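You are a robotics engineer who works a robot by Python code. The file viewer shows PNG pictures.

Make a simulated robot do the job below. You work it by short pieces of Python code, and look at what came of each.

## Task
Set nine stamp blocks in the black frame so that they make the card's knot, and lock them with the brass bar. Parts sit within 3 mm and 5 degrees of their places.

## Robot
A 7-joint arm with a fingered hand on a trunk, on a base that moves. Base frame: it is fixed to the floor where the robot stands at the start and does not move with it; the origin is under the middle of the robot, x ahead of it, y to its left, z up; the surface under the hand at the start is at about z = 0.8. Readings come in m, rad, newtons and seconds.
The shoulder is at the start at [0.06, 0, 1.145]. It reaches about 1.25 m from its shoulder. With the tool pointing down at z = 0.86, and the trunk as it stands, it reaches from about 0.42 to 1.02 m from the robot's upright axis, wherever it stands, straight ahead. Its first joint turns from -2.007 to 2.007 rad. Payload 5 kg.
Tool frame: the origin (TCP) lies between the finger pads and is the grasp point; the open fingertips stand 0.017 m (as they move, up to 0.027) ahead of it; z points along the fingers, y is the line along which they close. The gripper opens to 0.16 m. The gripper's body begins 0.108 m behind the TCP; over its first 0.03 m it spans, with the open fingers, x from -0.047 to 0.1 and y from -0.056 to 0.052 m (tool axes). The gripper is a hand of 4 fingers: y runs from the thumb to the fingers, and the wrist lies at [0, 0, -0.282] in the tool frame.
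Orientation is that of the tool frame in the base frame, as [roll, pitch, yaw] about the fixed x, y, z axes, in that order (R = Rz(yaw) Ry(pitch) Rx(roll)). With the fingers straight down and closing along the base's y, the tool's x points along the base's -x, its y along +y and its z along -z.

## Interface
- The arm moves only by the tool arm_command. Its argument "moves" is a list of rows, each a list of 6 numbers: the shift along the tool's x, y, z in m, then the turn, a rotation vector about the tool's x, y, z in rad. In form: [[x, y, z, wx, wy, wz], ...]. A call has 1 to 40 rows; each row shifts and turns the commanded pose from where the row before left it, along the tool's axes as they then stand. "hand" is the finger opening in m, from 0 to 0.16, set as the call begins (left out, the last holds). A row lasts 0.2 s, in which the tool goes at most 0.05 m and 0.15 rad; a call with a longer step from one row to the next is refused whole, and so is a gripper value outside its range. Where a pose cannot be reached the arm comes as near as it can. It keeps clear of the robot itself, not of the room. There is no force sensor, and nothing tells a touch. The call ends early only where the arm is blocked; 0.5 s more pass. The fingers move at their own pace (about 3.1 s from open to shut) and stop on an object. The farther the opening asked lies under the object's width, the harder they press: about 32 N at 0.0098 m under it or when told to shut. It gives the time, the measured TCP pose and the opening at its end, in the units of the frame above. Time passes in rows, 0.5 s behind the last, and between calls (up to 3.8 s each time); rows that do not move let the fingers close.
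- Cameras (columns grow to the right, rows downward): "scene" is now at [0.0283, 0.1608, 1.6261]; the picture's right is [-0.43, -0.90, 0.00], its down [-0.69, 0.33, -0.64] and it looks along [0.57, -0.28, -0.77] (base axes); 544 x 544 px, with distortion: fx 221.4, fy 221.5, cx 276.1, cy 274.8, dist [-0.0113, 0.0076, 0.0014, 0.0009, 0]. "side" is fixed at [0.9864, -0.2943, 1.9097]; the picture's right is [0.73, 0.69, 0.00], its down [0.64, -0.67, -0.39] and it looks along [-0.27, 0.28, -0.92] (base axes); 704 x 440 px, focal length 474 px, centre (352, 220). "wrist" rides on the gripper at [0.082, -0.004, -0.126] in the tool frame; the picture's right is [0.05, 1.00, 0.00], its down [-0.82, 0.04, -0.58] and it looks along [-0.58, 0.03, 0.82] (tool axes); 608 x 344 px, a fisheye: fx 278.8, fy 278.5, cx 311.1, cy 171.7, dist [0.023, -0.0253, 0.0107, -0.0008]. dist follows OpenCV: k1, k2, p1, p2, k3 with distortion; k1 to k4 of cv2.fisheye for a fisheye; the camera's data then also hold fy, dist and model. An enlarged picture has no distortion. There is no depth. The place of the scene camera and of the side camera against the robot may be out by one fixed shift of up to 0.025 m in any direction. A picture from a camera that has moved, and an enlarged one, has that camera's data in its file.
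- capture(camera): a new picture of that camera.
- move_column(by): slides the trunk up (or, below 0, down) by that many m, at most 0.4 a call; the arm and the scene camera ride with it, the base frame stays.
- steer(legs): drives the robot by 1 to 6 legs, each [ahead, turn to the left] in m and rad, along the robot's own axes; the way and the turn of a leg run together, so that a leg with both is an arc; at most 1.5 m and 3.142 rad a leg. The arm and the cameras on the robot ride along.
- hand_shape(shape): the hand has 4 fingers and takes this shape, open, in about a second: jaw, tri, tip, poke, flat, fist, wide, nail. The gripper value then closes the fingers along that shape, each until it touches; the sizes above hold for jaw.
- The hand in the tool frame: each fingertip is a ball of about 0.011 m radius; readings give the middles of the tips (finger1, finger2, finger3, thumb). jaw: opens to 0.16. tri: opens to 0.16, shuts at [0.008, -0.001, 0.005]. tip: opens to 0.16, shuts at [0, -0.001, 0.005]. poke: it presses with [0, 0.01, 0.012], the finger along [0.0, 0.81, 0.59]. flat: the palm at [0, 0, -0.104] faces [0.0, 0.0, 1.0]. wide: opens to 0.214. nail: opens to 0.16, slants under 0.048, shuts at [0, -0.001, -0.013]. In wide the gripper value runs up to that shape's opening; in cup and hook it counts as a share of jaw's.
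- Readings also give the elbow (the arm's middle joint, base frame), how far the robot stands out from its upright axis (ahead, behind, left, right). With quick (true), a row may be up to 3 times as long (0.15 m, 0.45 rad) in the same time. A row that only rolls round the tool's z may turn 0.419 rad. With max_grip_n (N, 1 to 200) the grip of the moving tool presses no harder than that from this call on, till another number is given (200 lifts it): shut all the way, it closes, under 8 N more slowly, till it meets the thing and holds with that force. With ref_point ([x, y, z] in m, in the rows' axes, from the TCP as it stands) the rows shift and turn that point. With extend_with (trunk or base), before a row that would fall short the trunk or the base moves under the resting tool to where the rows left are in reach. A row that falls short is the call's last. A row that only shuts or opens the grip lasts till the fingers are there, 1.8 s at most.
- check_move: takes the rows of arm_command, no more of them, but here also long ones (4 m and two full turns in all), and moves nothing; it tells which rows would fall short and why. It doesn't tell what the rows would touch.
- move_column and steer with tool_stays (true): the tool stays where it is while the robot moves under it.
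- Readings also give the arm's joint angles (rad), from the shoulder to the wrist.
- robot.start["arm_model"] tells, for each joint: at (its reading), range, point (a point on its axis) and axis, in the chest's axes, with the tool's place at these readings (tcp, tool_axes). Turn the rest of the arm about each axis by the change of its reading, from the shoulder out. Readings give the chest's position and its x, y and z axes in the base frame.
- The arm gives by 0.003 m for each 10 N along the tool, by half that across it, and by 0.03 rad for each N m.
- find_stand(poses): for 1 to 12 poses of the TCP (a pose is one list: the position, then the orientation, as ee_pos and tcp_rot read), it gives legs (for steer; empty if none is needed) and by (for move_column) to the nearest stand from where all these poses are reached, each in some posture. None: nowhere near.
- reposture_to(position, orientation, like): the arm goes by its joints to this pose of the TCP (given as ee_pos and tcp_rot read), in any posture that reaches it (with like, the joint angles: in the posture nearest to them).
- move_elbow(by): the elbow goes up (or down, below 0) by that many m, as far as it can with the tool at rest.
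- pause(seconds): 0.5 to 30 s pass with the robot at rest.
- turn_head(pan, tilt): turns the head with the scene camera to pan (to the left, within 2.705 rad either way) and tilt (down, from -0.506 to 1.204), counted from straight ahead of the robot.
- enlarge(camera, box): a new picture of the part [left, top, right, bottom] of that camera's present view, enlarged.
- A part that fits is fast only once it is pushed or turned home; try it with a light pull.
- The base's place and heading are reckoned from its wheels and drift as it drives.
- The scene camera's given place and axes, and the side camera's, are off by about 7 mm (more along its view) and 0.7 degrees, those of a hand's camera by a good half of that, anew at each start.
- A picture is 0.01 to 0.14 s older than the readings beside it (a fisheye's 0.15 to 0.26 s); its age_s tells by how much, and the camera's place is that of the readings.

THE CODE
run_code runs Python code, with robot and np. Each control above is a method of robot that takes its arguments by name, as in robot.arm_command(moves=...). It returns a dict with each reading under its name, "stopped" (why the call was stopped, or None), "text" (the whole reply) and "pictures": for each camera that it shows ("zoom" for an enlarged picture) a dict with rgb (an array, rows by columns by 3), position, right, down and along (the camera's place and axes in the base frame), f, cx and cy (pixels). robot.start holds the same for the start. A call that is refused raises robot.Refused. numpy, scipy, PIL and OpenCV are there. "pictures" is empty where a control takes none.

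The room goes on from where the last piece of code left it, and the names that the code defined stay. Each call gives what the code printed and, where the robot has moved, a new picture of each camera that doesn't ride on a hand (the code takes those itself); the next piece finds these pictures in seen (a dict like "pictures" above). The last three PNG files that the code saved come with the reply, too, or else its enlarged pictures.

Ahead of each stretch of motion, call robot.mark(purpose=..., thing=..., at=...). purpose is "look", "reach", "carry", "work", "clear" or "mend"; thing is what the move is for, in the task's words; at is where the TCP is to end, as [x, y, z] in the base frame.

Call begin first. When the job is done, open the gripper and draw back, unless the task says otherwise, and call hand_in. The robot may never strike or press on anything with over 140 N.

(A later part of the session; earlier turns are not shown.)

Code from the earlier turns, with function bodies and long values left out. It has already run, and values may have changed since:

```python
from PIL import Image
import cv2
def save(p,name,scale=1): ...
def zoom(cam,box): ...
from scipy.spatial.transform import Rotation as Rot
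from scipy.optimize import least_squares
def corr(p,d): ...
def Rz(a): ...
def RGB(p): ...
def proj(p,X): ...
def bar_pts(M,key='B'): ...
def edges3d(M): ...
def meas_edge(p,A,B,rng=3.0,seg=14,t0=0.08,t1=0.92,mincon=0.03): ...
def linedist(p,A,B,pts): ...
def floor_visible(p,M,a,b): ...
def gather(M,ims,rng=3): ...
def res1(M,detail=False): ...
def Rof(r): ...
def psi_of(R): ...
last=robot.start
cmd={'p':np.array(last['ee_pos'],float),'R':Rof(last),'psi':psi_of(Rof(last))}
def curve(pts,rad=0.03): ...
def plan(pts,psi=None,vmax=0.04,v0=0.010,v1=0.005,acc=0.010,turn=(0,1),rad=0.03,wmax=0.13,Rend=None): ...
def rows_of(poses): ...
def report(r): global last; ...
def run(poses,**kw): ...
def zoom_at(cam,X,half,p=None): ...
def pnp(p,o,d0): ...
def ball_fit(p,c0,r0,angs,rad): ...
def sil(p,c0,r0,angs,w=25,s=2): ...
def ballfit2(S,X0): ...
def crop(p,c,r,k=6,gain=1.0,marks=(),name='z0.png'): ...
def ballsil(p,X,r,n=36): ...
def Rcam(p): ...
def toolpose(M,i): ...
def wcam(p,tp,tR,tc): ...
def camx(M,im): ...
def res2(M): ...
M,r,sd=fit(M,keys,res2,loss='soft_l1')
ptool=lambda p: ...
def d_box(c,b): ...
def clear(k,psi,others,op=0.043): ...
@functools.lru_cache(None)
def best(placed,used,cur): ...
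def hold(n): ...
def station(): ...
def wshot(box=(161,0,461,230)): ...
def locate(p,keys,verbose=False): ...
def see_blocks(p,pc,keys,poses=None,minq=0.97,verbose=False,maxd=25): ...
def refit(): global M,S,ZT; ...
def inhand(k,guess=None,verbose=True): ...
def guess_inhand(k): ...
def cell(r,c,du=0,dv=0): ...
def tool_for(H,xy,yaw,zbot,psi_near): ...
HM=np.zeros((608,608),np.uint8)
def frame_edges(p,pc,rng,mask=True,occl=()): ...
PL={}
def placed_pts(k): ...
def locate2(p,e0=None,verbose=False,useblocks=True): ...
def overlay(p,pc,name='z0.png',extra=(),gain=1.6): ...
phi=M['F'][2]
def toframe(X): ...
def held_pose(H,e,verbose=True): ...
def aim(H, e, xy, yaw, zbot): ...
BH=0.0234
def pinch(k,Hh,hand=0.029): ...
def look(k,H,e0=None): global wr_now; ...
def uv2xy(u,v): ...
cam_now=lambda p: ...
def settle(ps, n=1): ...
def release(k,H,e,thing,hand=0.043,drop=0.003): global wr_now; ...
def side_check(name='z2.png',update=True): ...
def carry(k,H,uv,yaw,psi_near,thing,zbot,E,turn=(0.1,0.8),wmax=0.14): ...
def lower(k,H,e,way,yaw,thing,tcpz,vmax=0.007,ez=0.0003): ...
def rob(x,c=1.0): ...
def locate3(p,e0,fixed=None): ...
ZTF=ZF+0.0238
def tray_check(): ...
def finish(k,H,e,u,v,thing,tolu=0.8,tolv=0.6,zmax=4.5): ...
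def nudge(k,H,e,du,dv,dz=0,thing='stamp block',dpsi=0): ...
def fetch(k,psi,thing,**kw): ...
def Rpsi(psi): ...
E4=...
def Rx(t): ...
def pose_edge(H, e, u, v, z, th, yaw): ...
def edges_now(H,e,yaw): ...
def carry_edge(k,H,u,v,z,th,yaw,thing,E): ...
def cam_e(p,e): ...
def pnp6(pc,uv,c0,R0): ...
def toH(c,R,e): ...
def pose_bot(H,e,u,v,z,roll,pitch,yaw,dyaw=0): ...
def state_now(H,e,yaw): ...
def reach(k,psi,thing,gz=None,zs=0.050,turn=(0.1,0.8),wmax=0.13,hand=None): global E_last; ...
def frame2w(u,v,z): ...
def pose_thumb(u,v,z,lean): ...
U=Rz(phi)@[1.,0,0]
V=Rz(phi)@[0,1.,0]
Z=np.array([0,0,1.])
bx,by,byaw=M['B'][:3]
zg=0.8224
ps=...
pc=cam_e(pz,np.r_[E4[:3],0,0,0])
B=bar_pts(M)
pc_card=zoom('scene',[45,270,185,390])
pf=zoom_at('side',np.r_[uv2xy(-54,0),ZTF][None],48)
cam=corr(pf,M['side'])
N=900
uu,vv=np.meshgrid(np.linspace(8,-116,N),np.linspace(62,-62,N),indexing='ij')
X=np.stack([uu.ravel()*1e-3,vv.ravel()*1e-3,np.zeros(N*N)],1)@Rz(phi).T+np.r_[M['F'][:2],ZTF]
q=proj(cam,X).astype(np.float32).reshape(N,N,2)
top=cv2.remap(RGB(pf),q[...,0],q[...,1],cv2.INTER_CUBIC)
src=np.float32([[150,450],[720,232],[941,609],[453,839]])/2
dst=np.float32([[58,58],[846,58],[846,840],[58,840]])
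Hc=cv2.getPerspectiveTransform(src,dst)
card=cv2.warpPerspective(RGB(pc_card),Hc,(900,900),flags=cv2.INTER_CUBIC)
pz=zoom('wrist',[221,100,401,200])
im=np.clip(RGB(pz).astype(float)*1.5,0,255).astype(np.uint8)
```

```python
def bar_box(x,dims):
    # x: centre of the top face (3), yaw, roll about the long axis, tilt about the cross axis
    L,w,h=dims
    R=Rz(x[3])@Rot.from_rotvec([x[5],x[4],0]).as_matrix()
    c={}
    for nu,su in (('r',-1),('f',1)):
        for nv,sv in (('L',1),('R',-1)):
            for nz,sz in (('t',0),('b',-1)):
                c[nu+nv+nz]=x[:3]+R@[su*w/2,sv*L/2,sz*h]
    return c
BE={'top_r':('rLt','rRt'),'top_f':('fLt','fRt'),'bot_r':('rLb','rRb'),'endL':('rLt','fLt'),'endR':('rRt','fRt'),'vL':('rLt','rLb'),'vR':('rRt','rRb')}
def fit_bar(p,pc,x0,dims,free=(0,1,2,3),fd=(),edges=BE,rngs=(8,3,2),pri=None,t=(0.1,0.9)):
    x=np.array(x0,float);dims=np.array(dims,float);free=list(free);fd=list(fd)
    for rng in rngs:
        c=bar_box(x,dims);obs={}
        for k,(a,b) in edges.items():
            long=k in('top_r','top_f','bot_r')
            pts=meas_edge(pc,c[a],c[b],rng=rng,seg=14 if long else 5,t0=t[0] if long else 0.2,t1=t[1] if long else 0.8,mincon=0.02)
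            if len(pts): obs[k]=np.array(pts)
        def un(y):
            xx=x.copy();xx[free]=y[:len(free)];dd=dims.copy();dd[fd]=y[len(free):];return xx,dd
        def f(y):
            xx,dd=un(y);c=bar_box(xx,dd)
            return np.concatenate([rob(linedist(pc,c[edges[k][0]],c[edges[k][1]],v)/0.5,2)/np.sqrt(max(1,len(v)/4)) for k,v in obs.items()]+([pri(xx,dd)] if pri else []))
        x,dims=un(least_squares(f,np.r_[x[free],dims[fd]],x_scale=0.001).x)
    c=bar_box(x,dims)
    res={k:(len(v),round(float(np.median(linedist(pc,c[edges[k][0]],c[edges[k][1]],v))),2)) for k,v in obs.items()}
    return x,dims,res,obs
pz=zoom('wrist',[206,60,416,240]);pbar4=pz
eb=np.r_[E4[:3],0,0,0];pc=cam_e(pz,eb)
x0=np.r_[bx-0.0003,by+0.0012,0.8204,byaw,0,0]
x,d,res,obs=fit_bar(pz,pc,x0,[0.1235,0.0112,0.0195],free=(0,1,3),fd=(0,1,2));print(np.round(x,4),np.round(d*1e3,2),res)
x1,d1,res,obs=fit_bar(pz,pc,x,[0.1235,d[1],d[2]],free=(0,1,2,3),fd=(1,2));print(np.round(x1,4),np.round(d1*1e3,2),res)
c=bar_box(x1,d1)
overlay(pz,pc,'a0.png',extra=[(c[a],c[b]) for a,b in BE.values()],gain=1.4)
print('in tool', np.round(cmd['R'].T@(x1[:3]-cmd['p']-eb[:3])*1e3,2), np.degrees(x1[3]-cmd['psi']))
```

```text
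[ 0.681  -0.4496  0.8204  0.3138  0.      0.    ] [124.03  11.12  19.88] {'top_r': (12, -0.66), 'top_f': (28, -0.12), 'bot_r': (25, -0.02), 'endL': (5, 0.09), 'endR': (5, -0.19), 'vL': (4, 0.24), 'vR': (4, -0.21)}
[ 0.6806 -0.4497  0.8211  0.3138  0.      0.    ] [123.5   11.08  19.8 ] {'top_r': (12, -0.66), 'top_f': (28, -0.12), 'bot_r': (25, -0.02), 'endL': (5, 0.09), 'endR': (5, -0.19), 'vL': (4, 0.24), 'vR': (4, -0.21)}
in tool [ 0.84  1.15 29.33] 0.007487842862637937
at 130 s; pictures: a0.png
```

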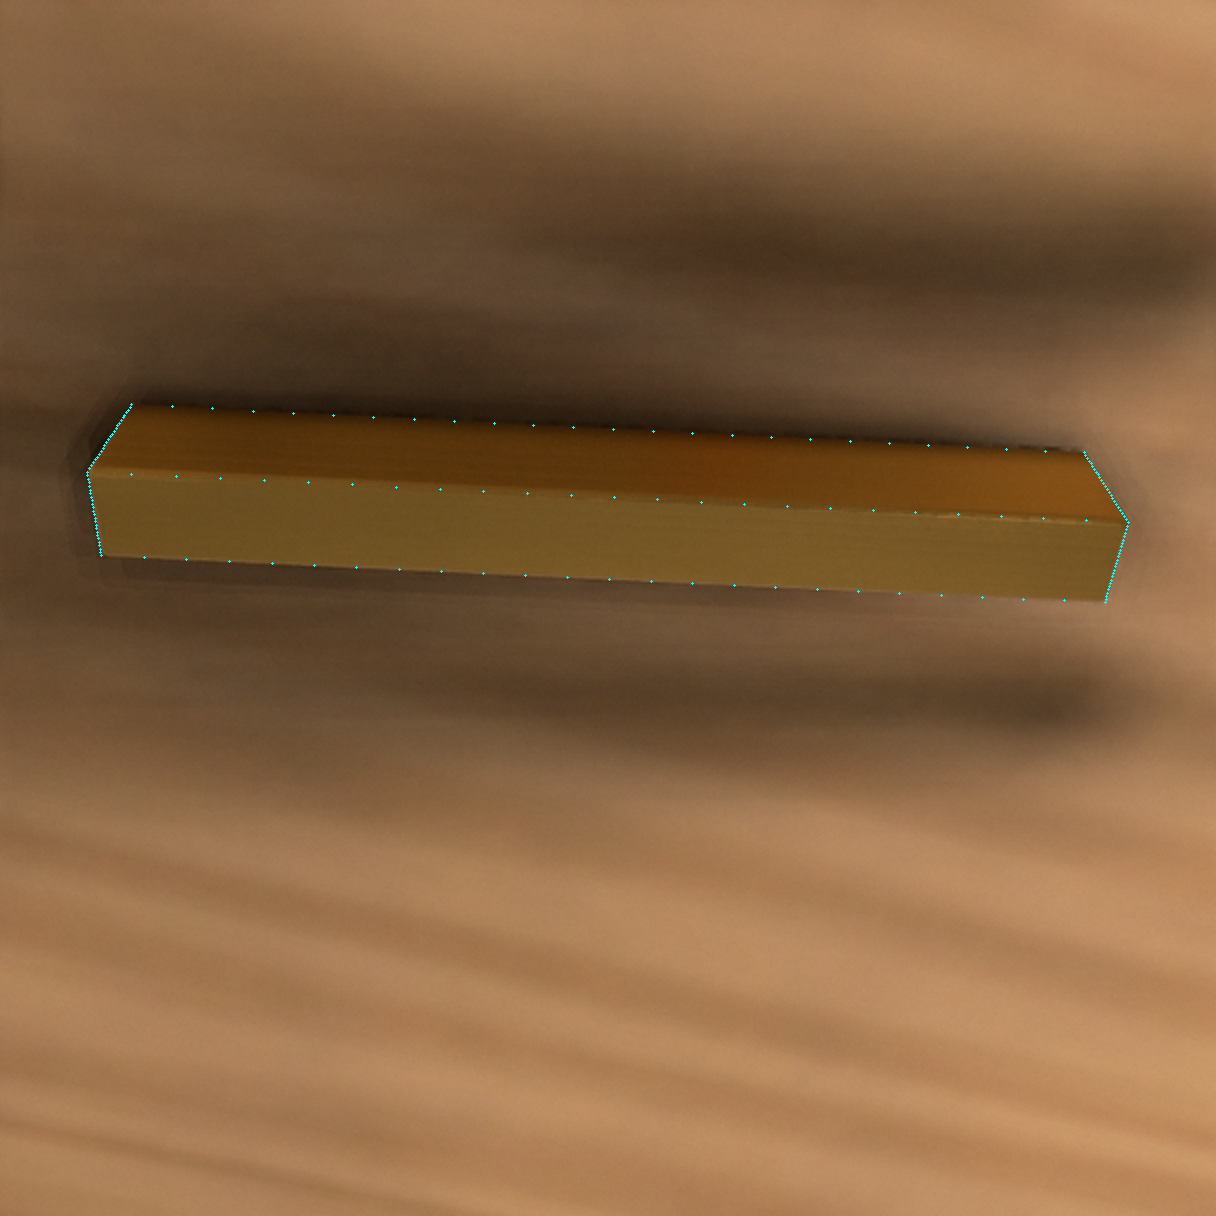

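```python
BD=np.array([0.124,0.0112,0.0199])
rel=cmd['R'].T@(x[:3]-cmd['p']-eb[:3]);print('bar top in tool',np.round(rel*1e3,2))
tgt=cmd['p']+cmd['R']@np.array([rel[0]+0.0006,rel[1]+0.0005,rel[2]-0.002])
robot.mark(purpose='reach',thing='brass bar',at=[float(a) for a in tgt])
ps=plan([tgt],vmax=0.012,v0=0.006,v1=0.002,acc=0.004);print(len(ps))
r=run(ps)
r=run(hold(1),hand=0.11,max_grip_n=15)
pz=zoom('wrist',[171,60,451,280]);pg=pz
pc=cam_e(pz,eb)
xg,dg,res,obs=fit_bar(pz,pc,x,BD,free=(0,1,2,3),edges={k:BE[k] for k in ('top_r','top_f','bot_r','vL','vR')},pri=lambda xx,dd:(xx[:3]-x[:3])/0.002)
print(np.round(xg,4),res,'in tool',np.round(cmd['R'].T@(xg[:3]-cmd['p']-eb[:3])*1e3,2), np.degrees(xg[3]-cmd['psi']))
c=bar_box(xg,dg)
overlay(pz,pc,'a0.png',extra=[(c[a],c[b]) for a,b in BE.values()],gain=1.6)
```

```text
bar top in tool [ 0.49  1.18 30.  ]
4
t 130.9 stopped None ee [0.6804, -0.4508, 0.8219] err mm [-1.3 -0.7  0.3] rot err mrad [ 3.1 -1.1 -4.1] w 0.1363
  tips [[0.03, 0.1238, -0.0126], [-0.0001, 0.0795, 0.006], [-0.0299, 0.1241, -0.0155], [-0.0006, -0.0816, 0.0044]] q [0.892, 0.963, 0.412, 1.478, -0.475, 0.799, -2.183] chest [0.0001, -0.0002, 1.1446]
t 132.2 stopped None ee [0.6806, -0.4509, 0.8223] err mm [-1.1 -0.8  0.7] rot err mrad [ 1.2 -1.7 -4.1] w 0.119
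  tips [[0.0293, 0.1101, -0.0027], [-0.0002, 0.0675, 0.0072], [-0.0292, 0.1131, -0.0061], [0.0004, -0.0752, 0.0047]] q [0.892, 0.963, 0.412, 1.478, -0.475, 0.799, -2.183] chest [0.0001, -0.0001, 1.1446]
[ 0.6821 -0.451   0.8212  0.3114  0.      0.    ] {'top_r': (8, -1.19), 'top_f': (23, 0.26), 'bot_r': (22, -0.26), 'vL': (4, 0.2), 'vR': (3, -0.07)} in tool [-1.19 -2.21  1.18] -0.13314604505412986
at 132 s; pictures: scene, side, a0.png
```

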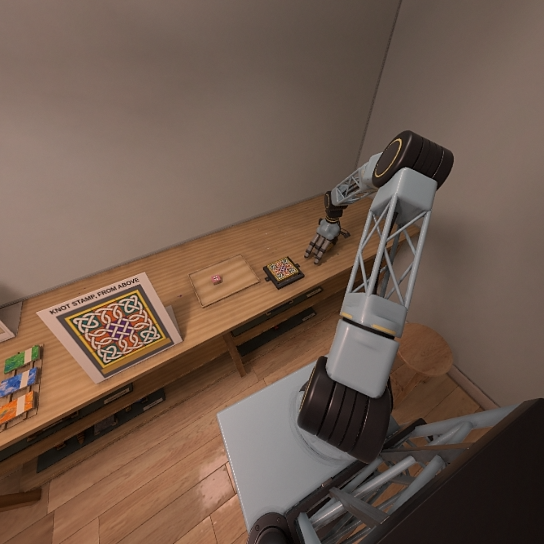

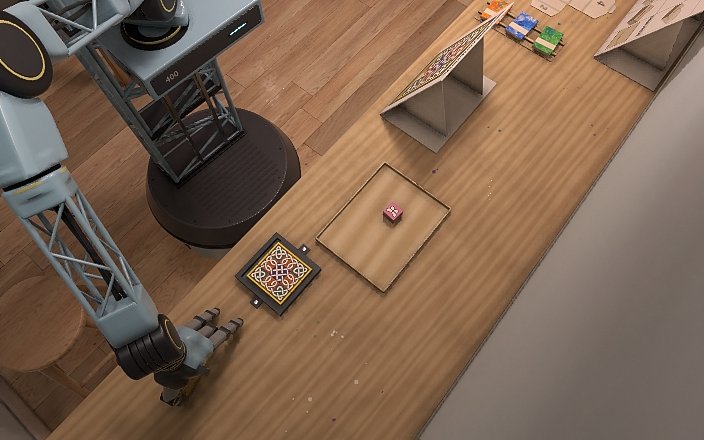

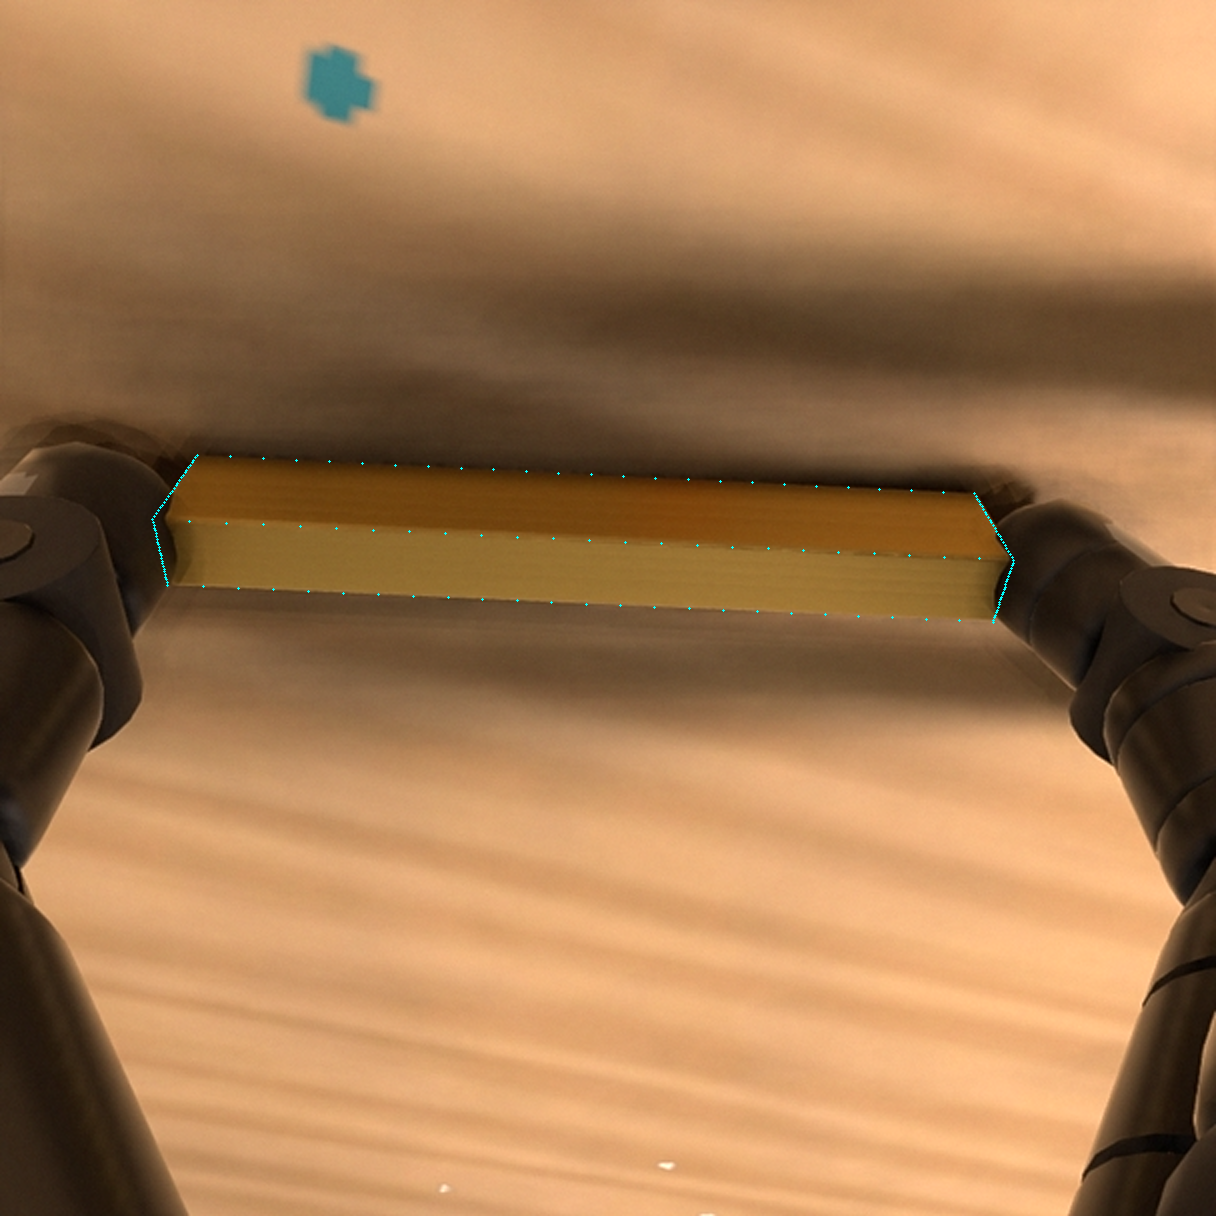

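```python
relb=np.array([-0.0013,-0.0024,0.0015])
psi_b=phi+0.0023
Rb=Rpsi(psi_b)
def tcp_for_bar(u,v,zbot,R,rel,ee): return frame2w(u,v,zbot+BD[2]*1e3)-R@rel-ee
hov=tcp_for_bar(-116.6,0,18.5,Rb,relb,E4[:3]-[0,0,0.0005])
p0=cmd['p'].copy()
ps=settle(plan([p0+[0,0,0.044],np.r_[hov[:2]-U[:2]*0.002,0.869],hov],psi=psi_b,vmax=0.035,v0=0.004,v1=0.004,acc=0.007,turn=(0.15,0.8),rad=0.035),2)
for i,(q,R,_) in enumerate(ps):
    b=lambda y:np.round(toframe(q+E4[:3]+R@(relb+[0,y,BD[2]]))[0]*1e3)
    print(i,np.round(q,3),b(0.062),b(-0.062),np.round(toframe(q+R@[-0.03,0.113,0.005])[0]*1e3))
```

```text
0 [ 0.682 -0.45   0.828] [ -60. -205.    2.] [ -31. -325.    2.] [ -43. -147.   18.]
1 [ 0.681 -0.449  0.841] [ -60. -204.   15.] [ -31. -324.   15.] [ -44. -146.   31.]
2 [ 0.679 -0.441  0.858] [ -62. -196.   32.] [ -33. -316.   32.] [ -46. -138.   47.]
3 [ 0.671 -0.419  0.866] [ -68. -173.   40.] [ -40. -294.   40.] [ -51. -115.   55.]
4 [ 0.66  -0.39   0.866] [ -74. -143.   40.] [ -50. -264.   40.] [-55. -86.  56.]
5 [ 0.649 -0.359  0.867] [ -81. -111.   41.] [ -62. -233.   41.] [-59. -55.  56.]
6 [ 0.638 -0.329  0.867] [-87. -79.  41.] [ -73. -202.   41.] [-62. -24.  57.]
7 [ 0.627 -0.298  0.868] [-93. -47.  41.] [ -85. -171.   41.] [-66.   7.  57.]
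8 [ 0.616 -0.267  0.868] [-99. -16.  42.] [ -96. -140.   42.] [-70.  38.  57.]
9 [ 0.606 -0.238  0.868] [-106.   14.   42.] [-105. -110.   42.] [-76.  67.  58.]
10 [ 0.597 -0.214  0.868] [-112.   39.   42.] [-112.  -85.   42.] [-82.  91.  58.]
11 [ 0.592 -0.197  0.863] [-117.   56.   37.] [-116.  -68.   37.] [-87. 109.  52.]
12 [ 0.59  -0.191  0.852] [-117.   62.   26.] [-117.  -62.   26.] [-87. 115.  41.]
13 [ 0.591 -0.191  0.846] [-117.   62.   20.] [-117.  -62.   20.] [-87. 115.  35.]
14 [ 0.591 -0.191  0.845] [-117.   62.   19.] [-116.  -62.   19.] [-87. 115.  35.]
15 [ 0.591 -0.191  0.845] [-117.   62.   19.] [-116.  -62.   19.] [-87. 115.  35.]
at 132 s; pictures: none, as the robot has not moved
```

```python
robot.mark(purpose='carry',thing='brass bar',at=[float(a) for a in tcp_for_bar(-115.3,0,9.7,Rb,relb,E4[:3])])
r=run(ps)
pz=zoom('wrist',[161,50,461,300]);ph=pz
pc=cam_e(pz,np.r_[E4[:3],0,0,0])
xh=np.r_[cmd['p']+E4[:3]+cmd['R']@relb,phi,0,0]
c=bar_box(xh,BD)
overlay(pz,pc,'a0.png',extra=[(c[a],c[b]) for a,b in BE.values()],gain=1.6)
p=zoom_at('side',np.r_[uv2xy(-95,0),0.82][None],60);save(p,'a1.png',2)
```

```text
t 135.8 stopped None ee [0.5905, -0.1905, 0.8493] err mm [-0.5  0.6  4.1] rot err mrad [ 0.6  0.  -7. ] w 0.1253
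  tips [[0.0297, 0.0991, 0.0031], [0.0005, 0.067, 0.0065], [-0.03, 0.0941, 0.0038], [0.0002, -0.0752, 0.004]] q [0.616, 0.646, 0.328, 2.073, -0.428, 0.485, -1.611] chest [0.0001, -0.0, 1.1446]
at 136 s; pictures: scene, side, a0.png, a1.png
```

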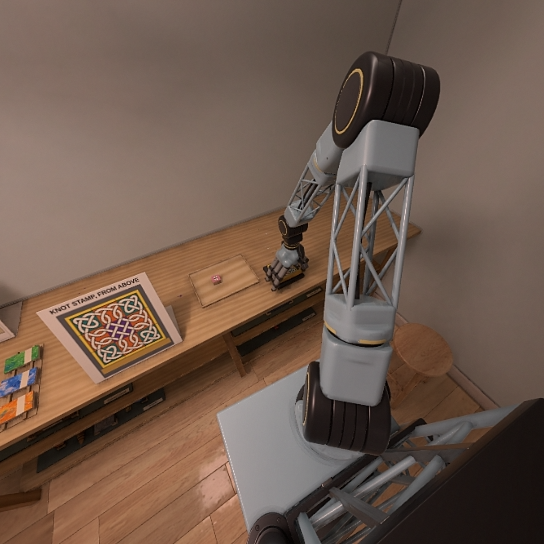

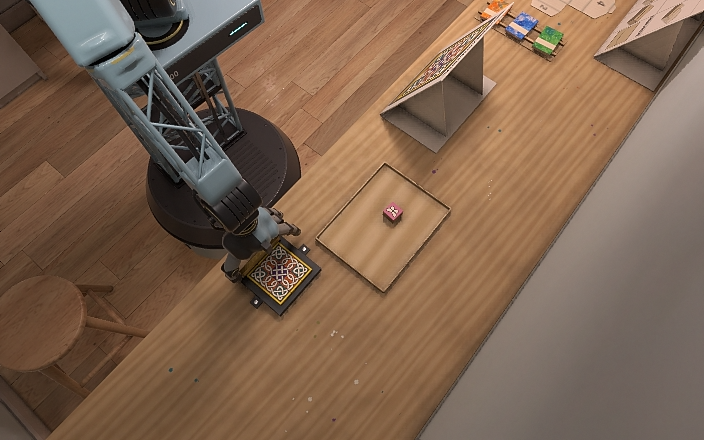

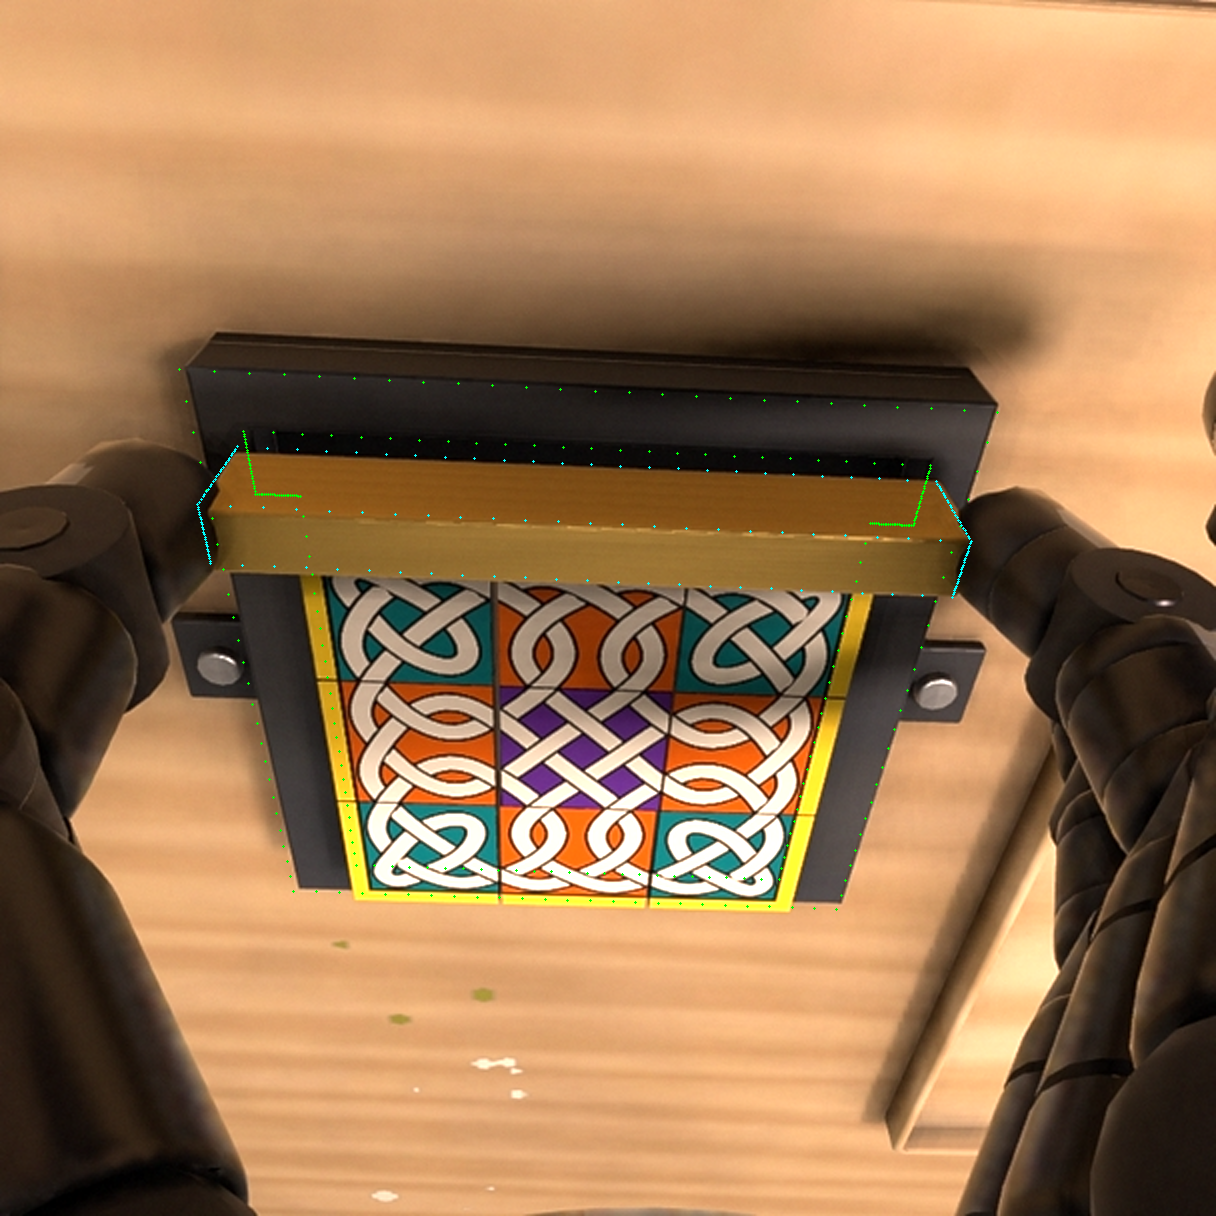

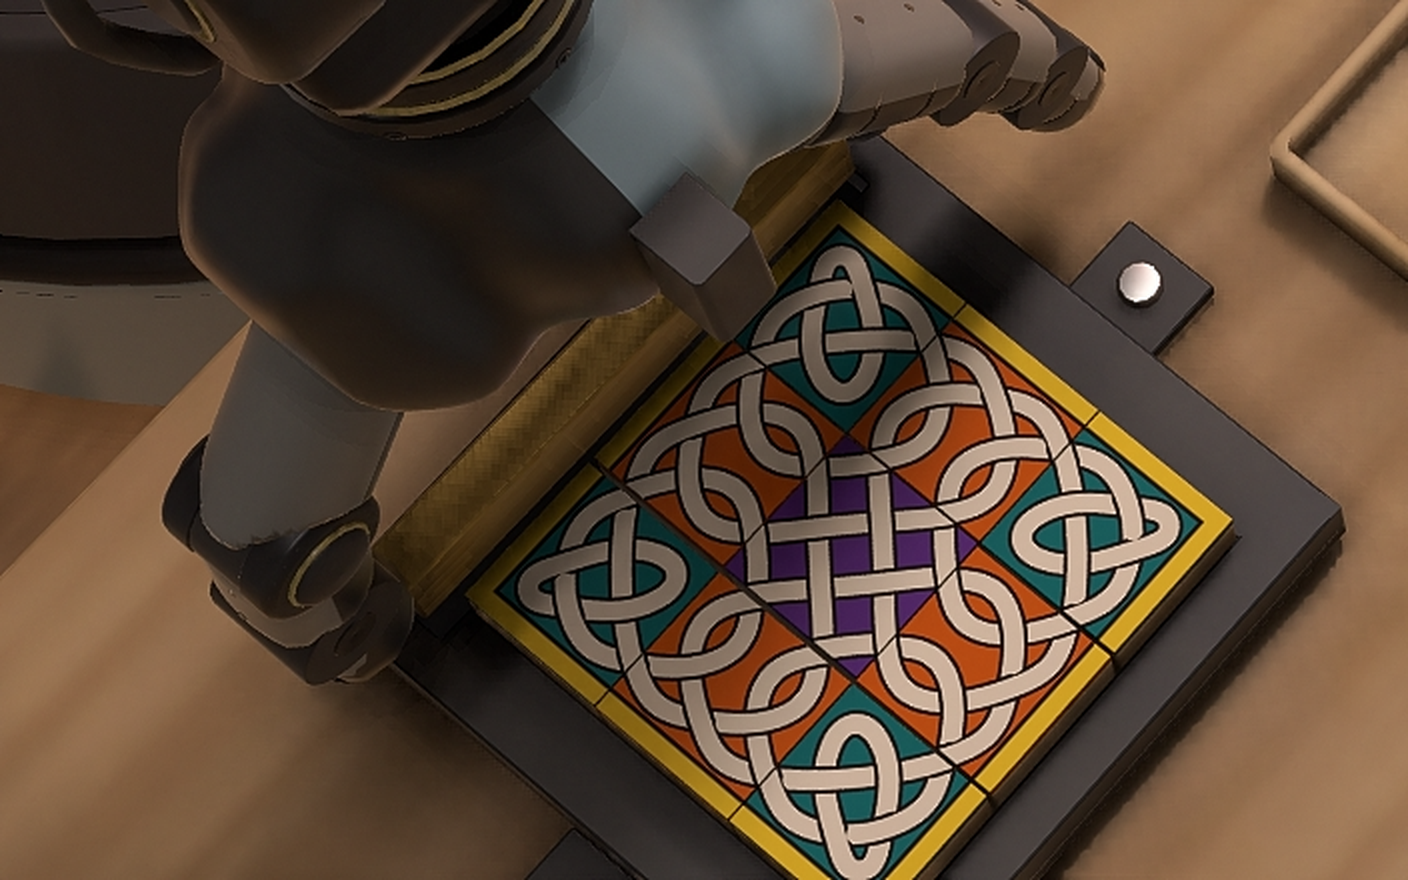

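```python
HM_old=HM.copy();HM=np.zeros_like(HM)
def locate4(p,e0,xb,fixed=('O2','T4','O3','T2','O4','P')):
    e=e0.copy();E=edges3d(M);tips=np.array(last['fingertips'])
    cam=lambda e:cam_e(p,e)
    pt=cmd['p']+e[:3]
    cube=np.array([[a,b,c] for a in(-1,1) for b in(-1,1) for c in(-1,1)])
    occl=[np.vstack([placed_pts(k),placed_pts(k)-[0,0,BH]]) for k in PL]
    if xb is not None: occl+=[np.array(list(bar_box(xb,BD+[0.003,0.004,0.001]).values()))]
    for t,s in ((tips[1],1),(tips[3],-1)):
        occl.append(np.vstack([pt+(t+cube*0.013)@cmd['R'].T,pt+(t+[0,s*0.015,-0.05]+cube*0.014)@cmd['R'].T]))
    pri=lambda e:np.r_[(e[:3]-E4[:3])/0.002,e[3:5]/0.003,e[5]/0.006]
    for rng in (8,4,3):
        eo=[(k,v) for k,v in frame_edges(p,cam(e),rng,occl=occl) if k[0]=='F']
        fe=lambda e:np.concatenate([rob(linedist(cam(e),*E[k],pts)/0.8,3 if rng==8 else 1)/np.sqrt(max(1,len(pts)/2)) for k,pts in eo])
        e=least_squares(lambda e:np.r_[fe(e),pri(e)],e,x_scale=0.001).x
    e1=e.copy()
    o=see_blocks(p,cam(e),list(fixed),poses={k:placed_pts(k) for k in PL},minq=0.95)
    if o:
        fb=lambda e:np.concatenate([rob((proj(cam(e),placed_pts(k))-uv).ravel()/0.5,1.5) for k,uv in o.items()])
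        e=least_squares(lambda e:np.r_[fe(e),fb(e),pri(e)],e,x_scale=0.001).x
    print('tool err edges',np.round(e1*1e3,2),'with blocks',np.round(e*1e3,2),list(o))
    print('  edge res',{k[1:]:(len(v),round(float(np.median(linedist(cam(e),*E[k],v))),2)) for k,v in eo})
    return e,cam(e)
e,pc=locate4(ph,np.r_[E4[:3],0,0,0],xh)
Rt=Rot.from_rotvec(e[3:]).as_matrix()@cmd['R'];pt=cmd['p']+e[:3]
x0=np.r_[pt+Rt@relb,phi,0,0]
ED={k:BE[k] for k in ('top_r','top_f','bot_r','vL','vR')}
def show(x): print('  top centre uvz',np.round(toframe(x[:3])[0]*1e3,2),'yaw',round(np.degrees(x[3]-phi),2),'roll',round(np.degrees(x[4]),2),'tilt',round(np.degrees(x[5]),2),'in tool',np.round(Rt.T@(x[:3]-pt)*1e3,2))
xb,db,res,obs=fit_bar(ph,pc,x0,BD,free=(0,1,2,3,4,5),edges=ED,rngs=(6,3,2),pri=lambda xx,dd:np.r_[(xx[:3]-x0[:3])/0.003,xx[4]/0.2,xx[5]/0.03]);show(xb);print(res)
c=bar_box(xb,db)
overlay(ph,pc,'a0.png',extra=[(c[a],c[b]) for a,b in BE.values()],gain=1.6)
pS=zoom_at('side',np.r_[uv2xy(-112,-30),0.83][None],30);cs=corr(pS,M['side'])
overlay(pS,cs,'a1.png',extra=[(c[a],c[b]) for a,b in [('rLt','rRt'),('fLt','fRt'),('fLb','fRb'),('rRt','fRt'),('fRt','fRb')]],gain=1.8)
pz=zoom('wrist',[176,115,266,185]);pL=pz
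overlay(pz,cam_e(pz,e),'a2.png',extra=[(c[a],c[b]) for a,b in BE.values()],gain=2.2)
```

```text
tool err edges [-0.56  0.18  1.7  -0.03 -0.09 -2.39] with blocks [-0.93 -0.08  1.91  2.7   2.06 -5.  ] ['O2', 'T4', 'O3', 'T2', 'O4']
  edge res {('ofl', 'onl'): (6, -0.4), ('ofr', 'onr'): (6, -0.51), ('onl', 'onr'): (17, 1.19)}
  top centre uvz [-116.43   -0.49   41.4 ] yaw 0.04 roll 0.5 tilt -0.67 in tool [-1.09 -1.97  0.1 ]
{'top_r': (22, 0.19), 'top_f': (14, -0.1), 'bot_r': (20, 0.02), 'vL': (3, 0.12), 'vR': (2, 0.02)}
at 136 s; pictures: a0.png, a1.png, a2.png
```

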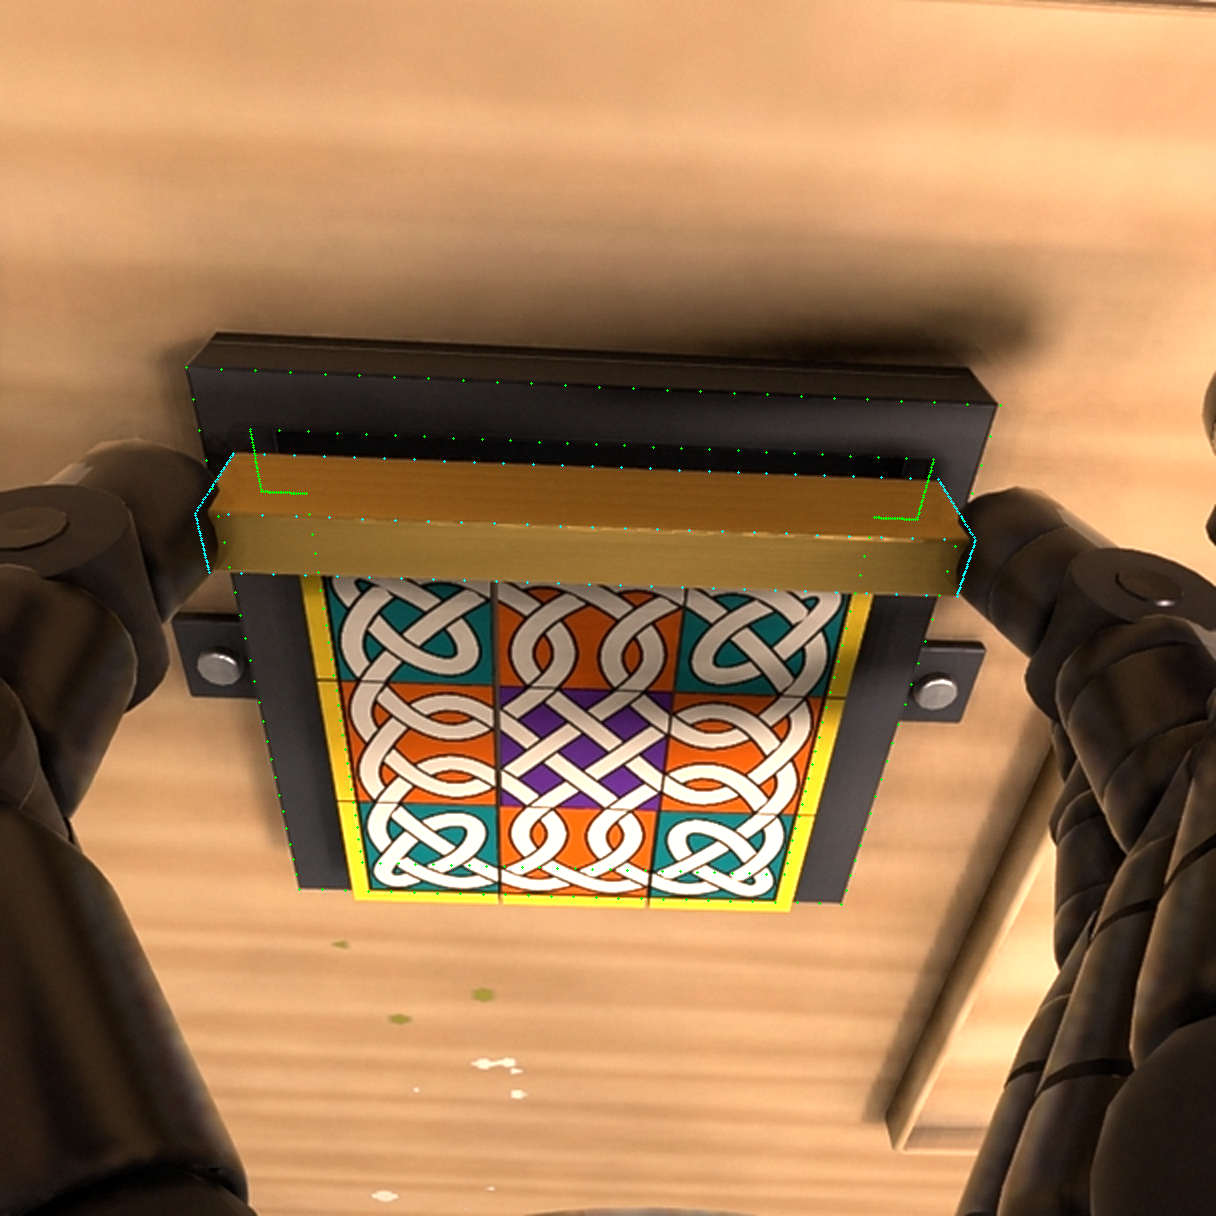

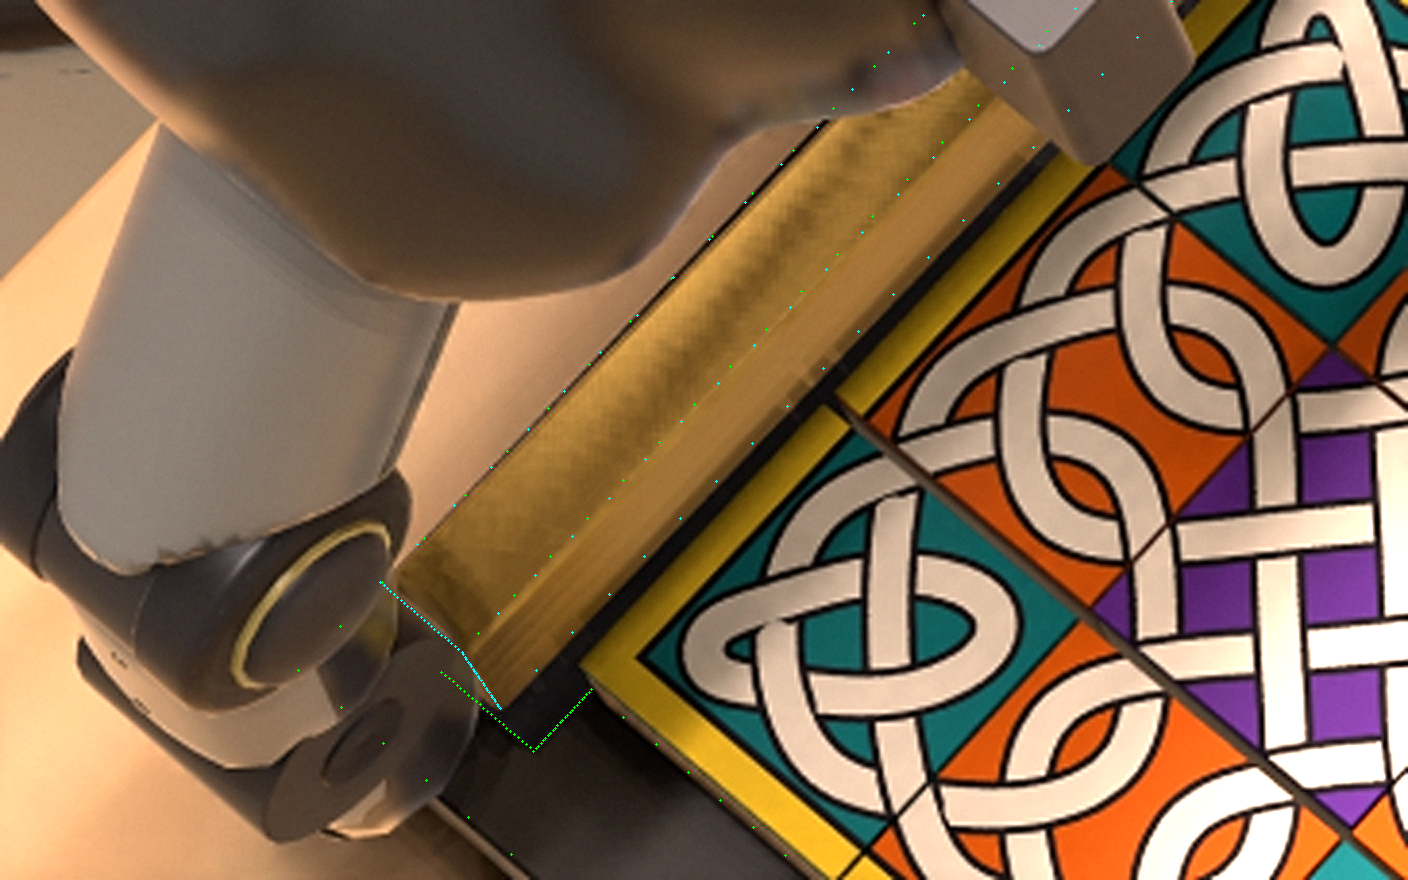

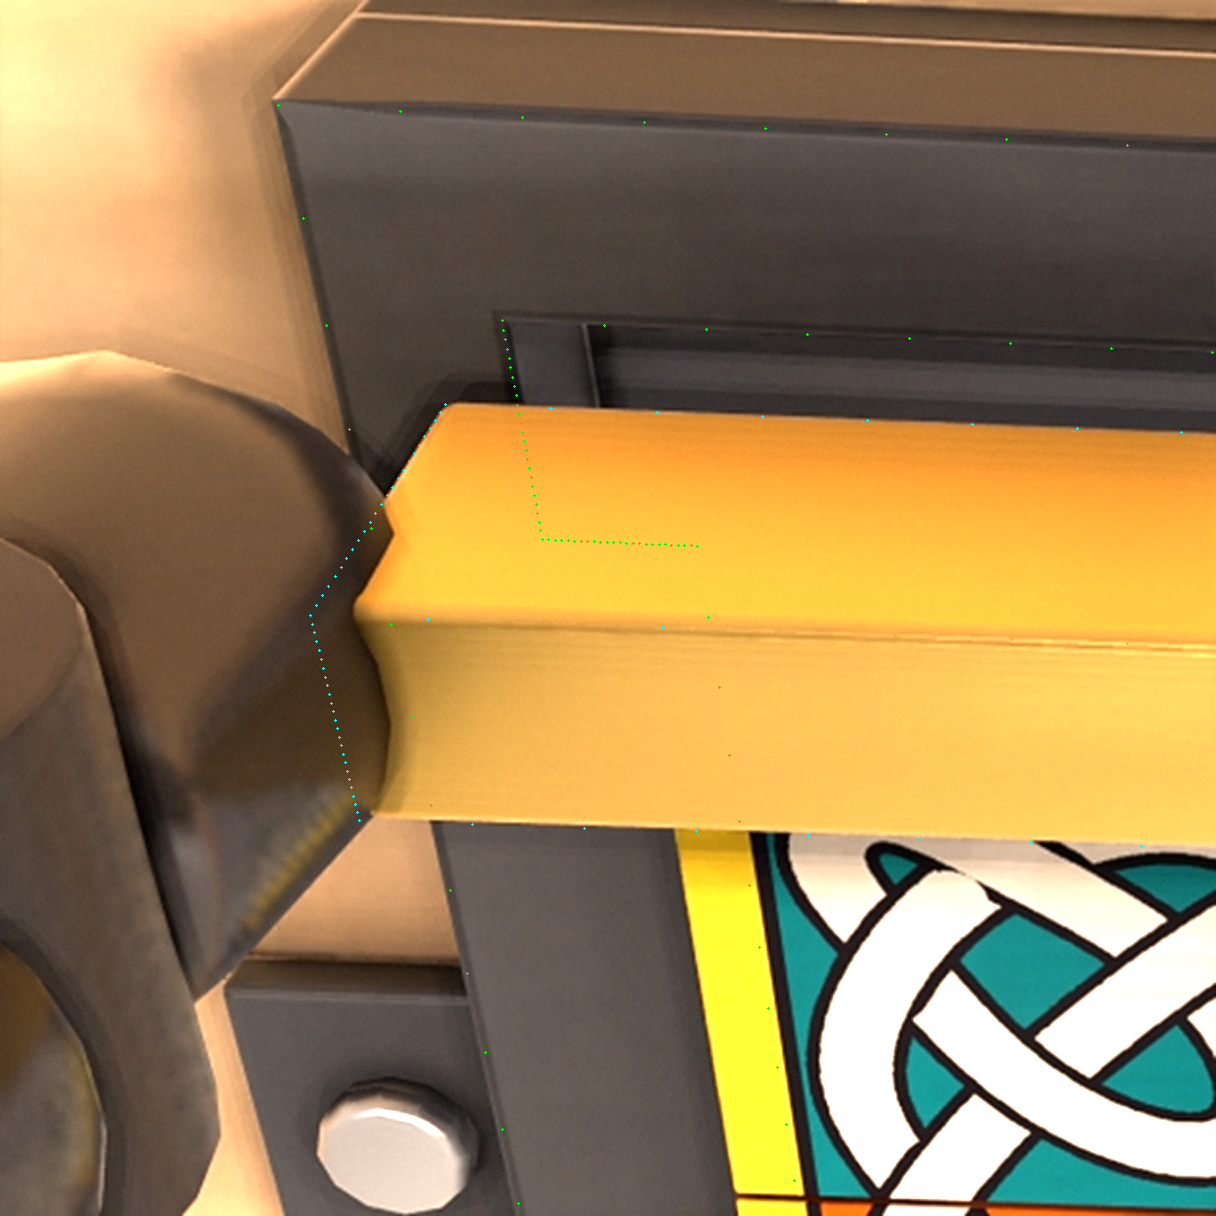

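```python
def bar_look(xprev):
    global e,Rt,pt,xb
    p=zoom('wrist',[161,50,461,300])
    e,pc=locate4(p,e,xprev)
    Rt=Rot.from_rotvec(e[3:]).as_matrix()@cmd['R'];pt=cmd['p']+e[:3]
    x0=np.r_[pt+Rt@relb,xprev[3:]]
    xb,db,res,obs=fit_bar(p,pc,x0,BD,free=(0,1,2,3,4,5),edges=ED,rngs=(6,3,2),pri=lambda xx,dd:np.r_[(xx[:3]-x0[:3])/0.003,xx[4]/0.2,xx[5]/0.03]);show(xb);print(res)
    c=bar_box(xb,db)
    print({k:np.round(toframe(v)[0]*1e3,2).tolist() for k,v in c.items() if k[2]=='b'})
    overlay(p,pc,'a0.png',extra=[(c[a],c[b]) for a,b in BE.values()],gain=1.6)
    pS=zoom_at('side',np.r_[uv2xy(-112,-30),0.825][None],30);cs=corr(pS,M['side'])
    overlay(pS,cs,'a1.png',extra=[(c[a],c[b]) for a,b in [('rLt','rRt'),('fLt','fRt'),('fLb','fRb'),('rRt','fRt'),('fRt','fRb')]],gain=1.8)
relb=Rt.T@(xb[:3]-pt)
d=U*0.00125+V*0.0005-Z*0.0068
p0=cmd['p'].copy()
ps=[(p0+np.r_[d[:2]*a,d[2]*b],cmd['R'],cmd['psi']) for a,b in [(0.6,0.45),(0.95,0.85),(1,0.97),(1,1)]]
r=run(ps)
bar_look(xb+np.r_[d,0,0,0])
```

```text
t 136.7 stopped None ee [0.5935, -0.1904, 0.842] err mm [1.3 0.1 3.6] rot err mrad [ 0.6  0.  -7. ] w 0.1253
  tips [[0.0297, 0.0991, 0.0031], [0.0005, 0.067, 0.0065], [-0.03, 0.0941, 0.0038], [0.0002, -0.0752, 0.004]] q [0.607, 0.66, 0.319, 2.07, -0.435, 0.473, -1.604] chest [0.0001, -0.0, 1.1446]
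tool err edges [ 0.45  0.49  2.49  0.24 -0.35 -3.51] with blocks [ 0.08  0.35  2.63  0.48 -1.13 -4.52] ['O2', 'T4', 'O3', 'T2']
  edge res {('ofl', 'onl'): (5, -0.25), ('ofr', 'onr'): (6, -0.4), ('onl', 'onr'): (17, 0.99)}
  top centre uvz [-114.28    0.01   35.36] yaw 0.41 roll 0.05 tilt -0.05 in tool [-0.94 -2.33  0.07]
{'top_r': (22, 0.25), 'top_f': (21, -0.24), 'bot_r': (20, 0.07), 'vL': (3, 0.1), 'vR': (2, 0.05)}
{'rLb': [-120.34, 61.95, 15.41], 'rRb': [-119.45, -62.05, 15.51], 'fLb': [-109.14, 62.03, 15.4], 'fRb': [-108.25, -61.97, 15.5]}
at 137 s; pictures: scene, side, a0.png, a1.png
```

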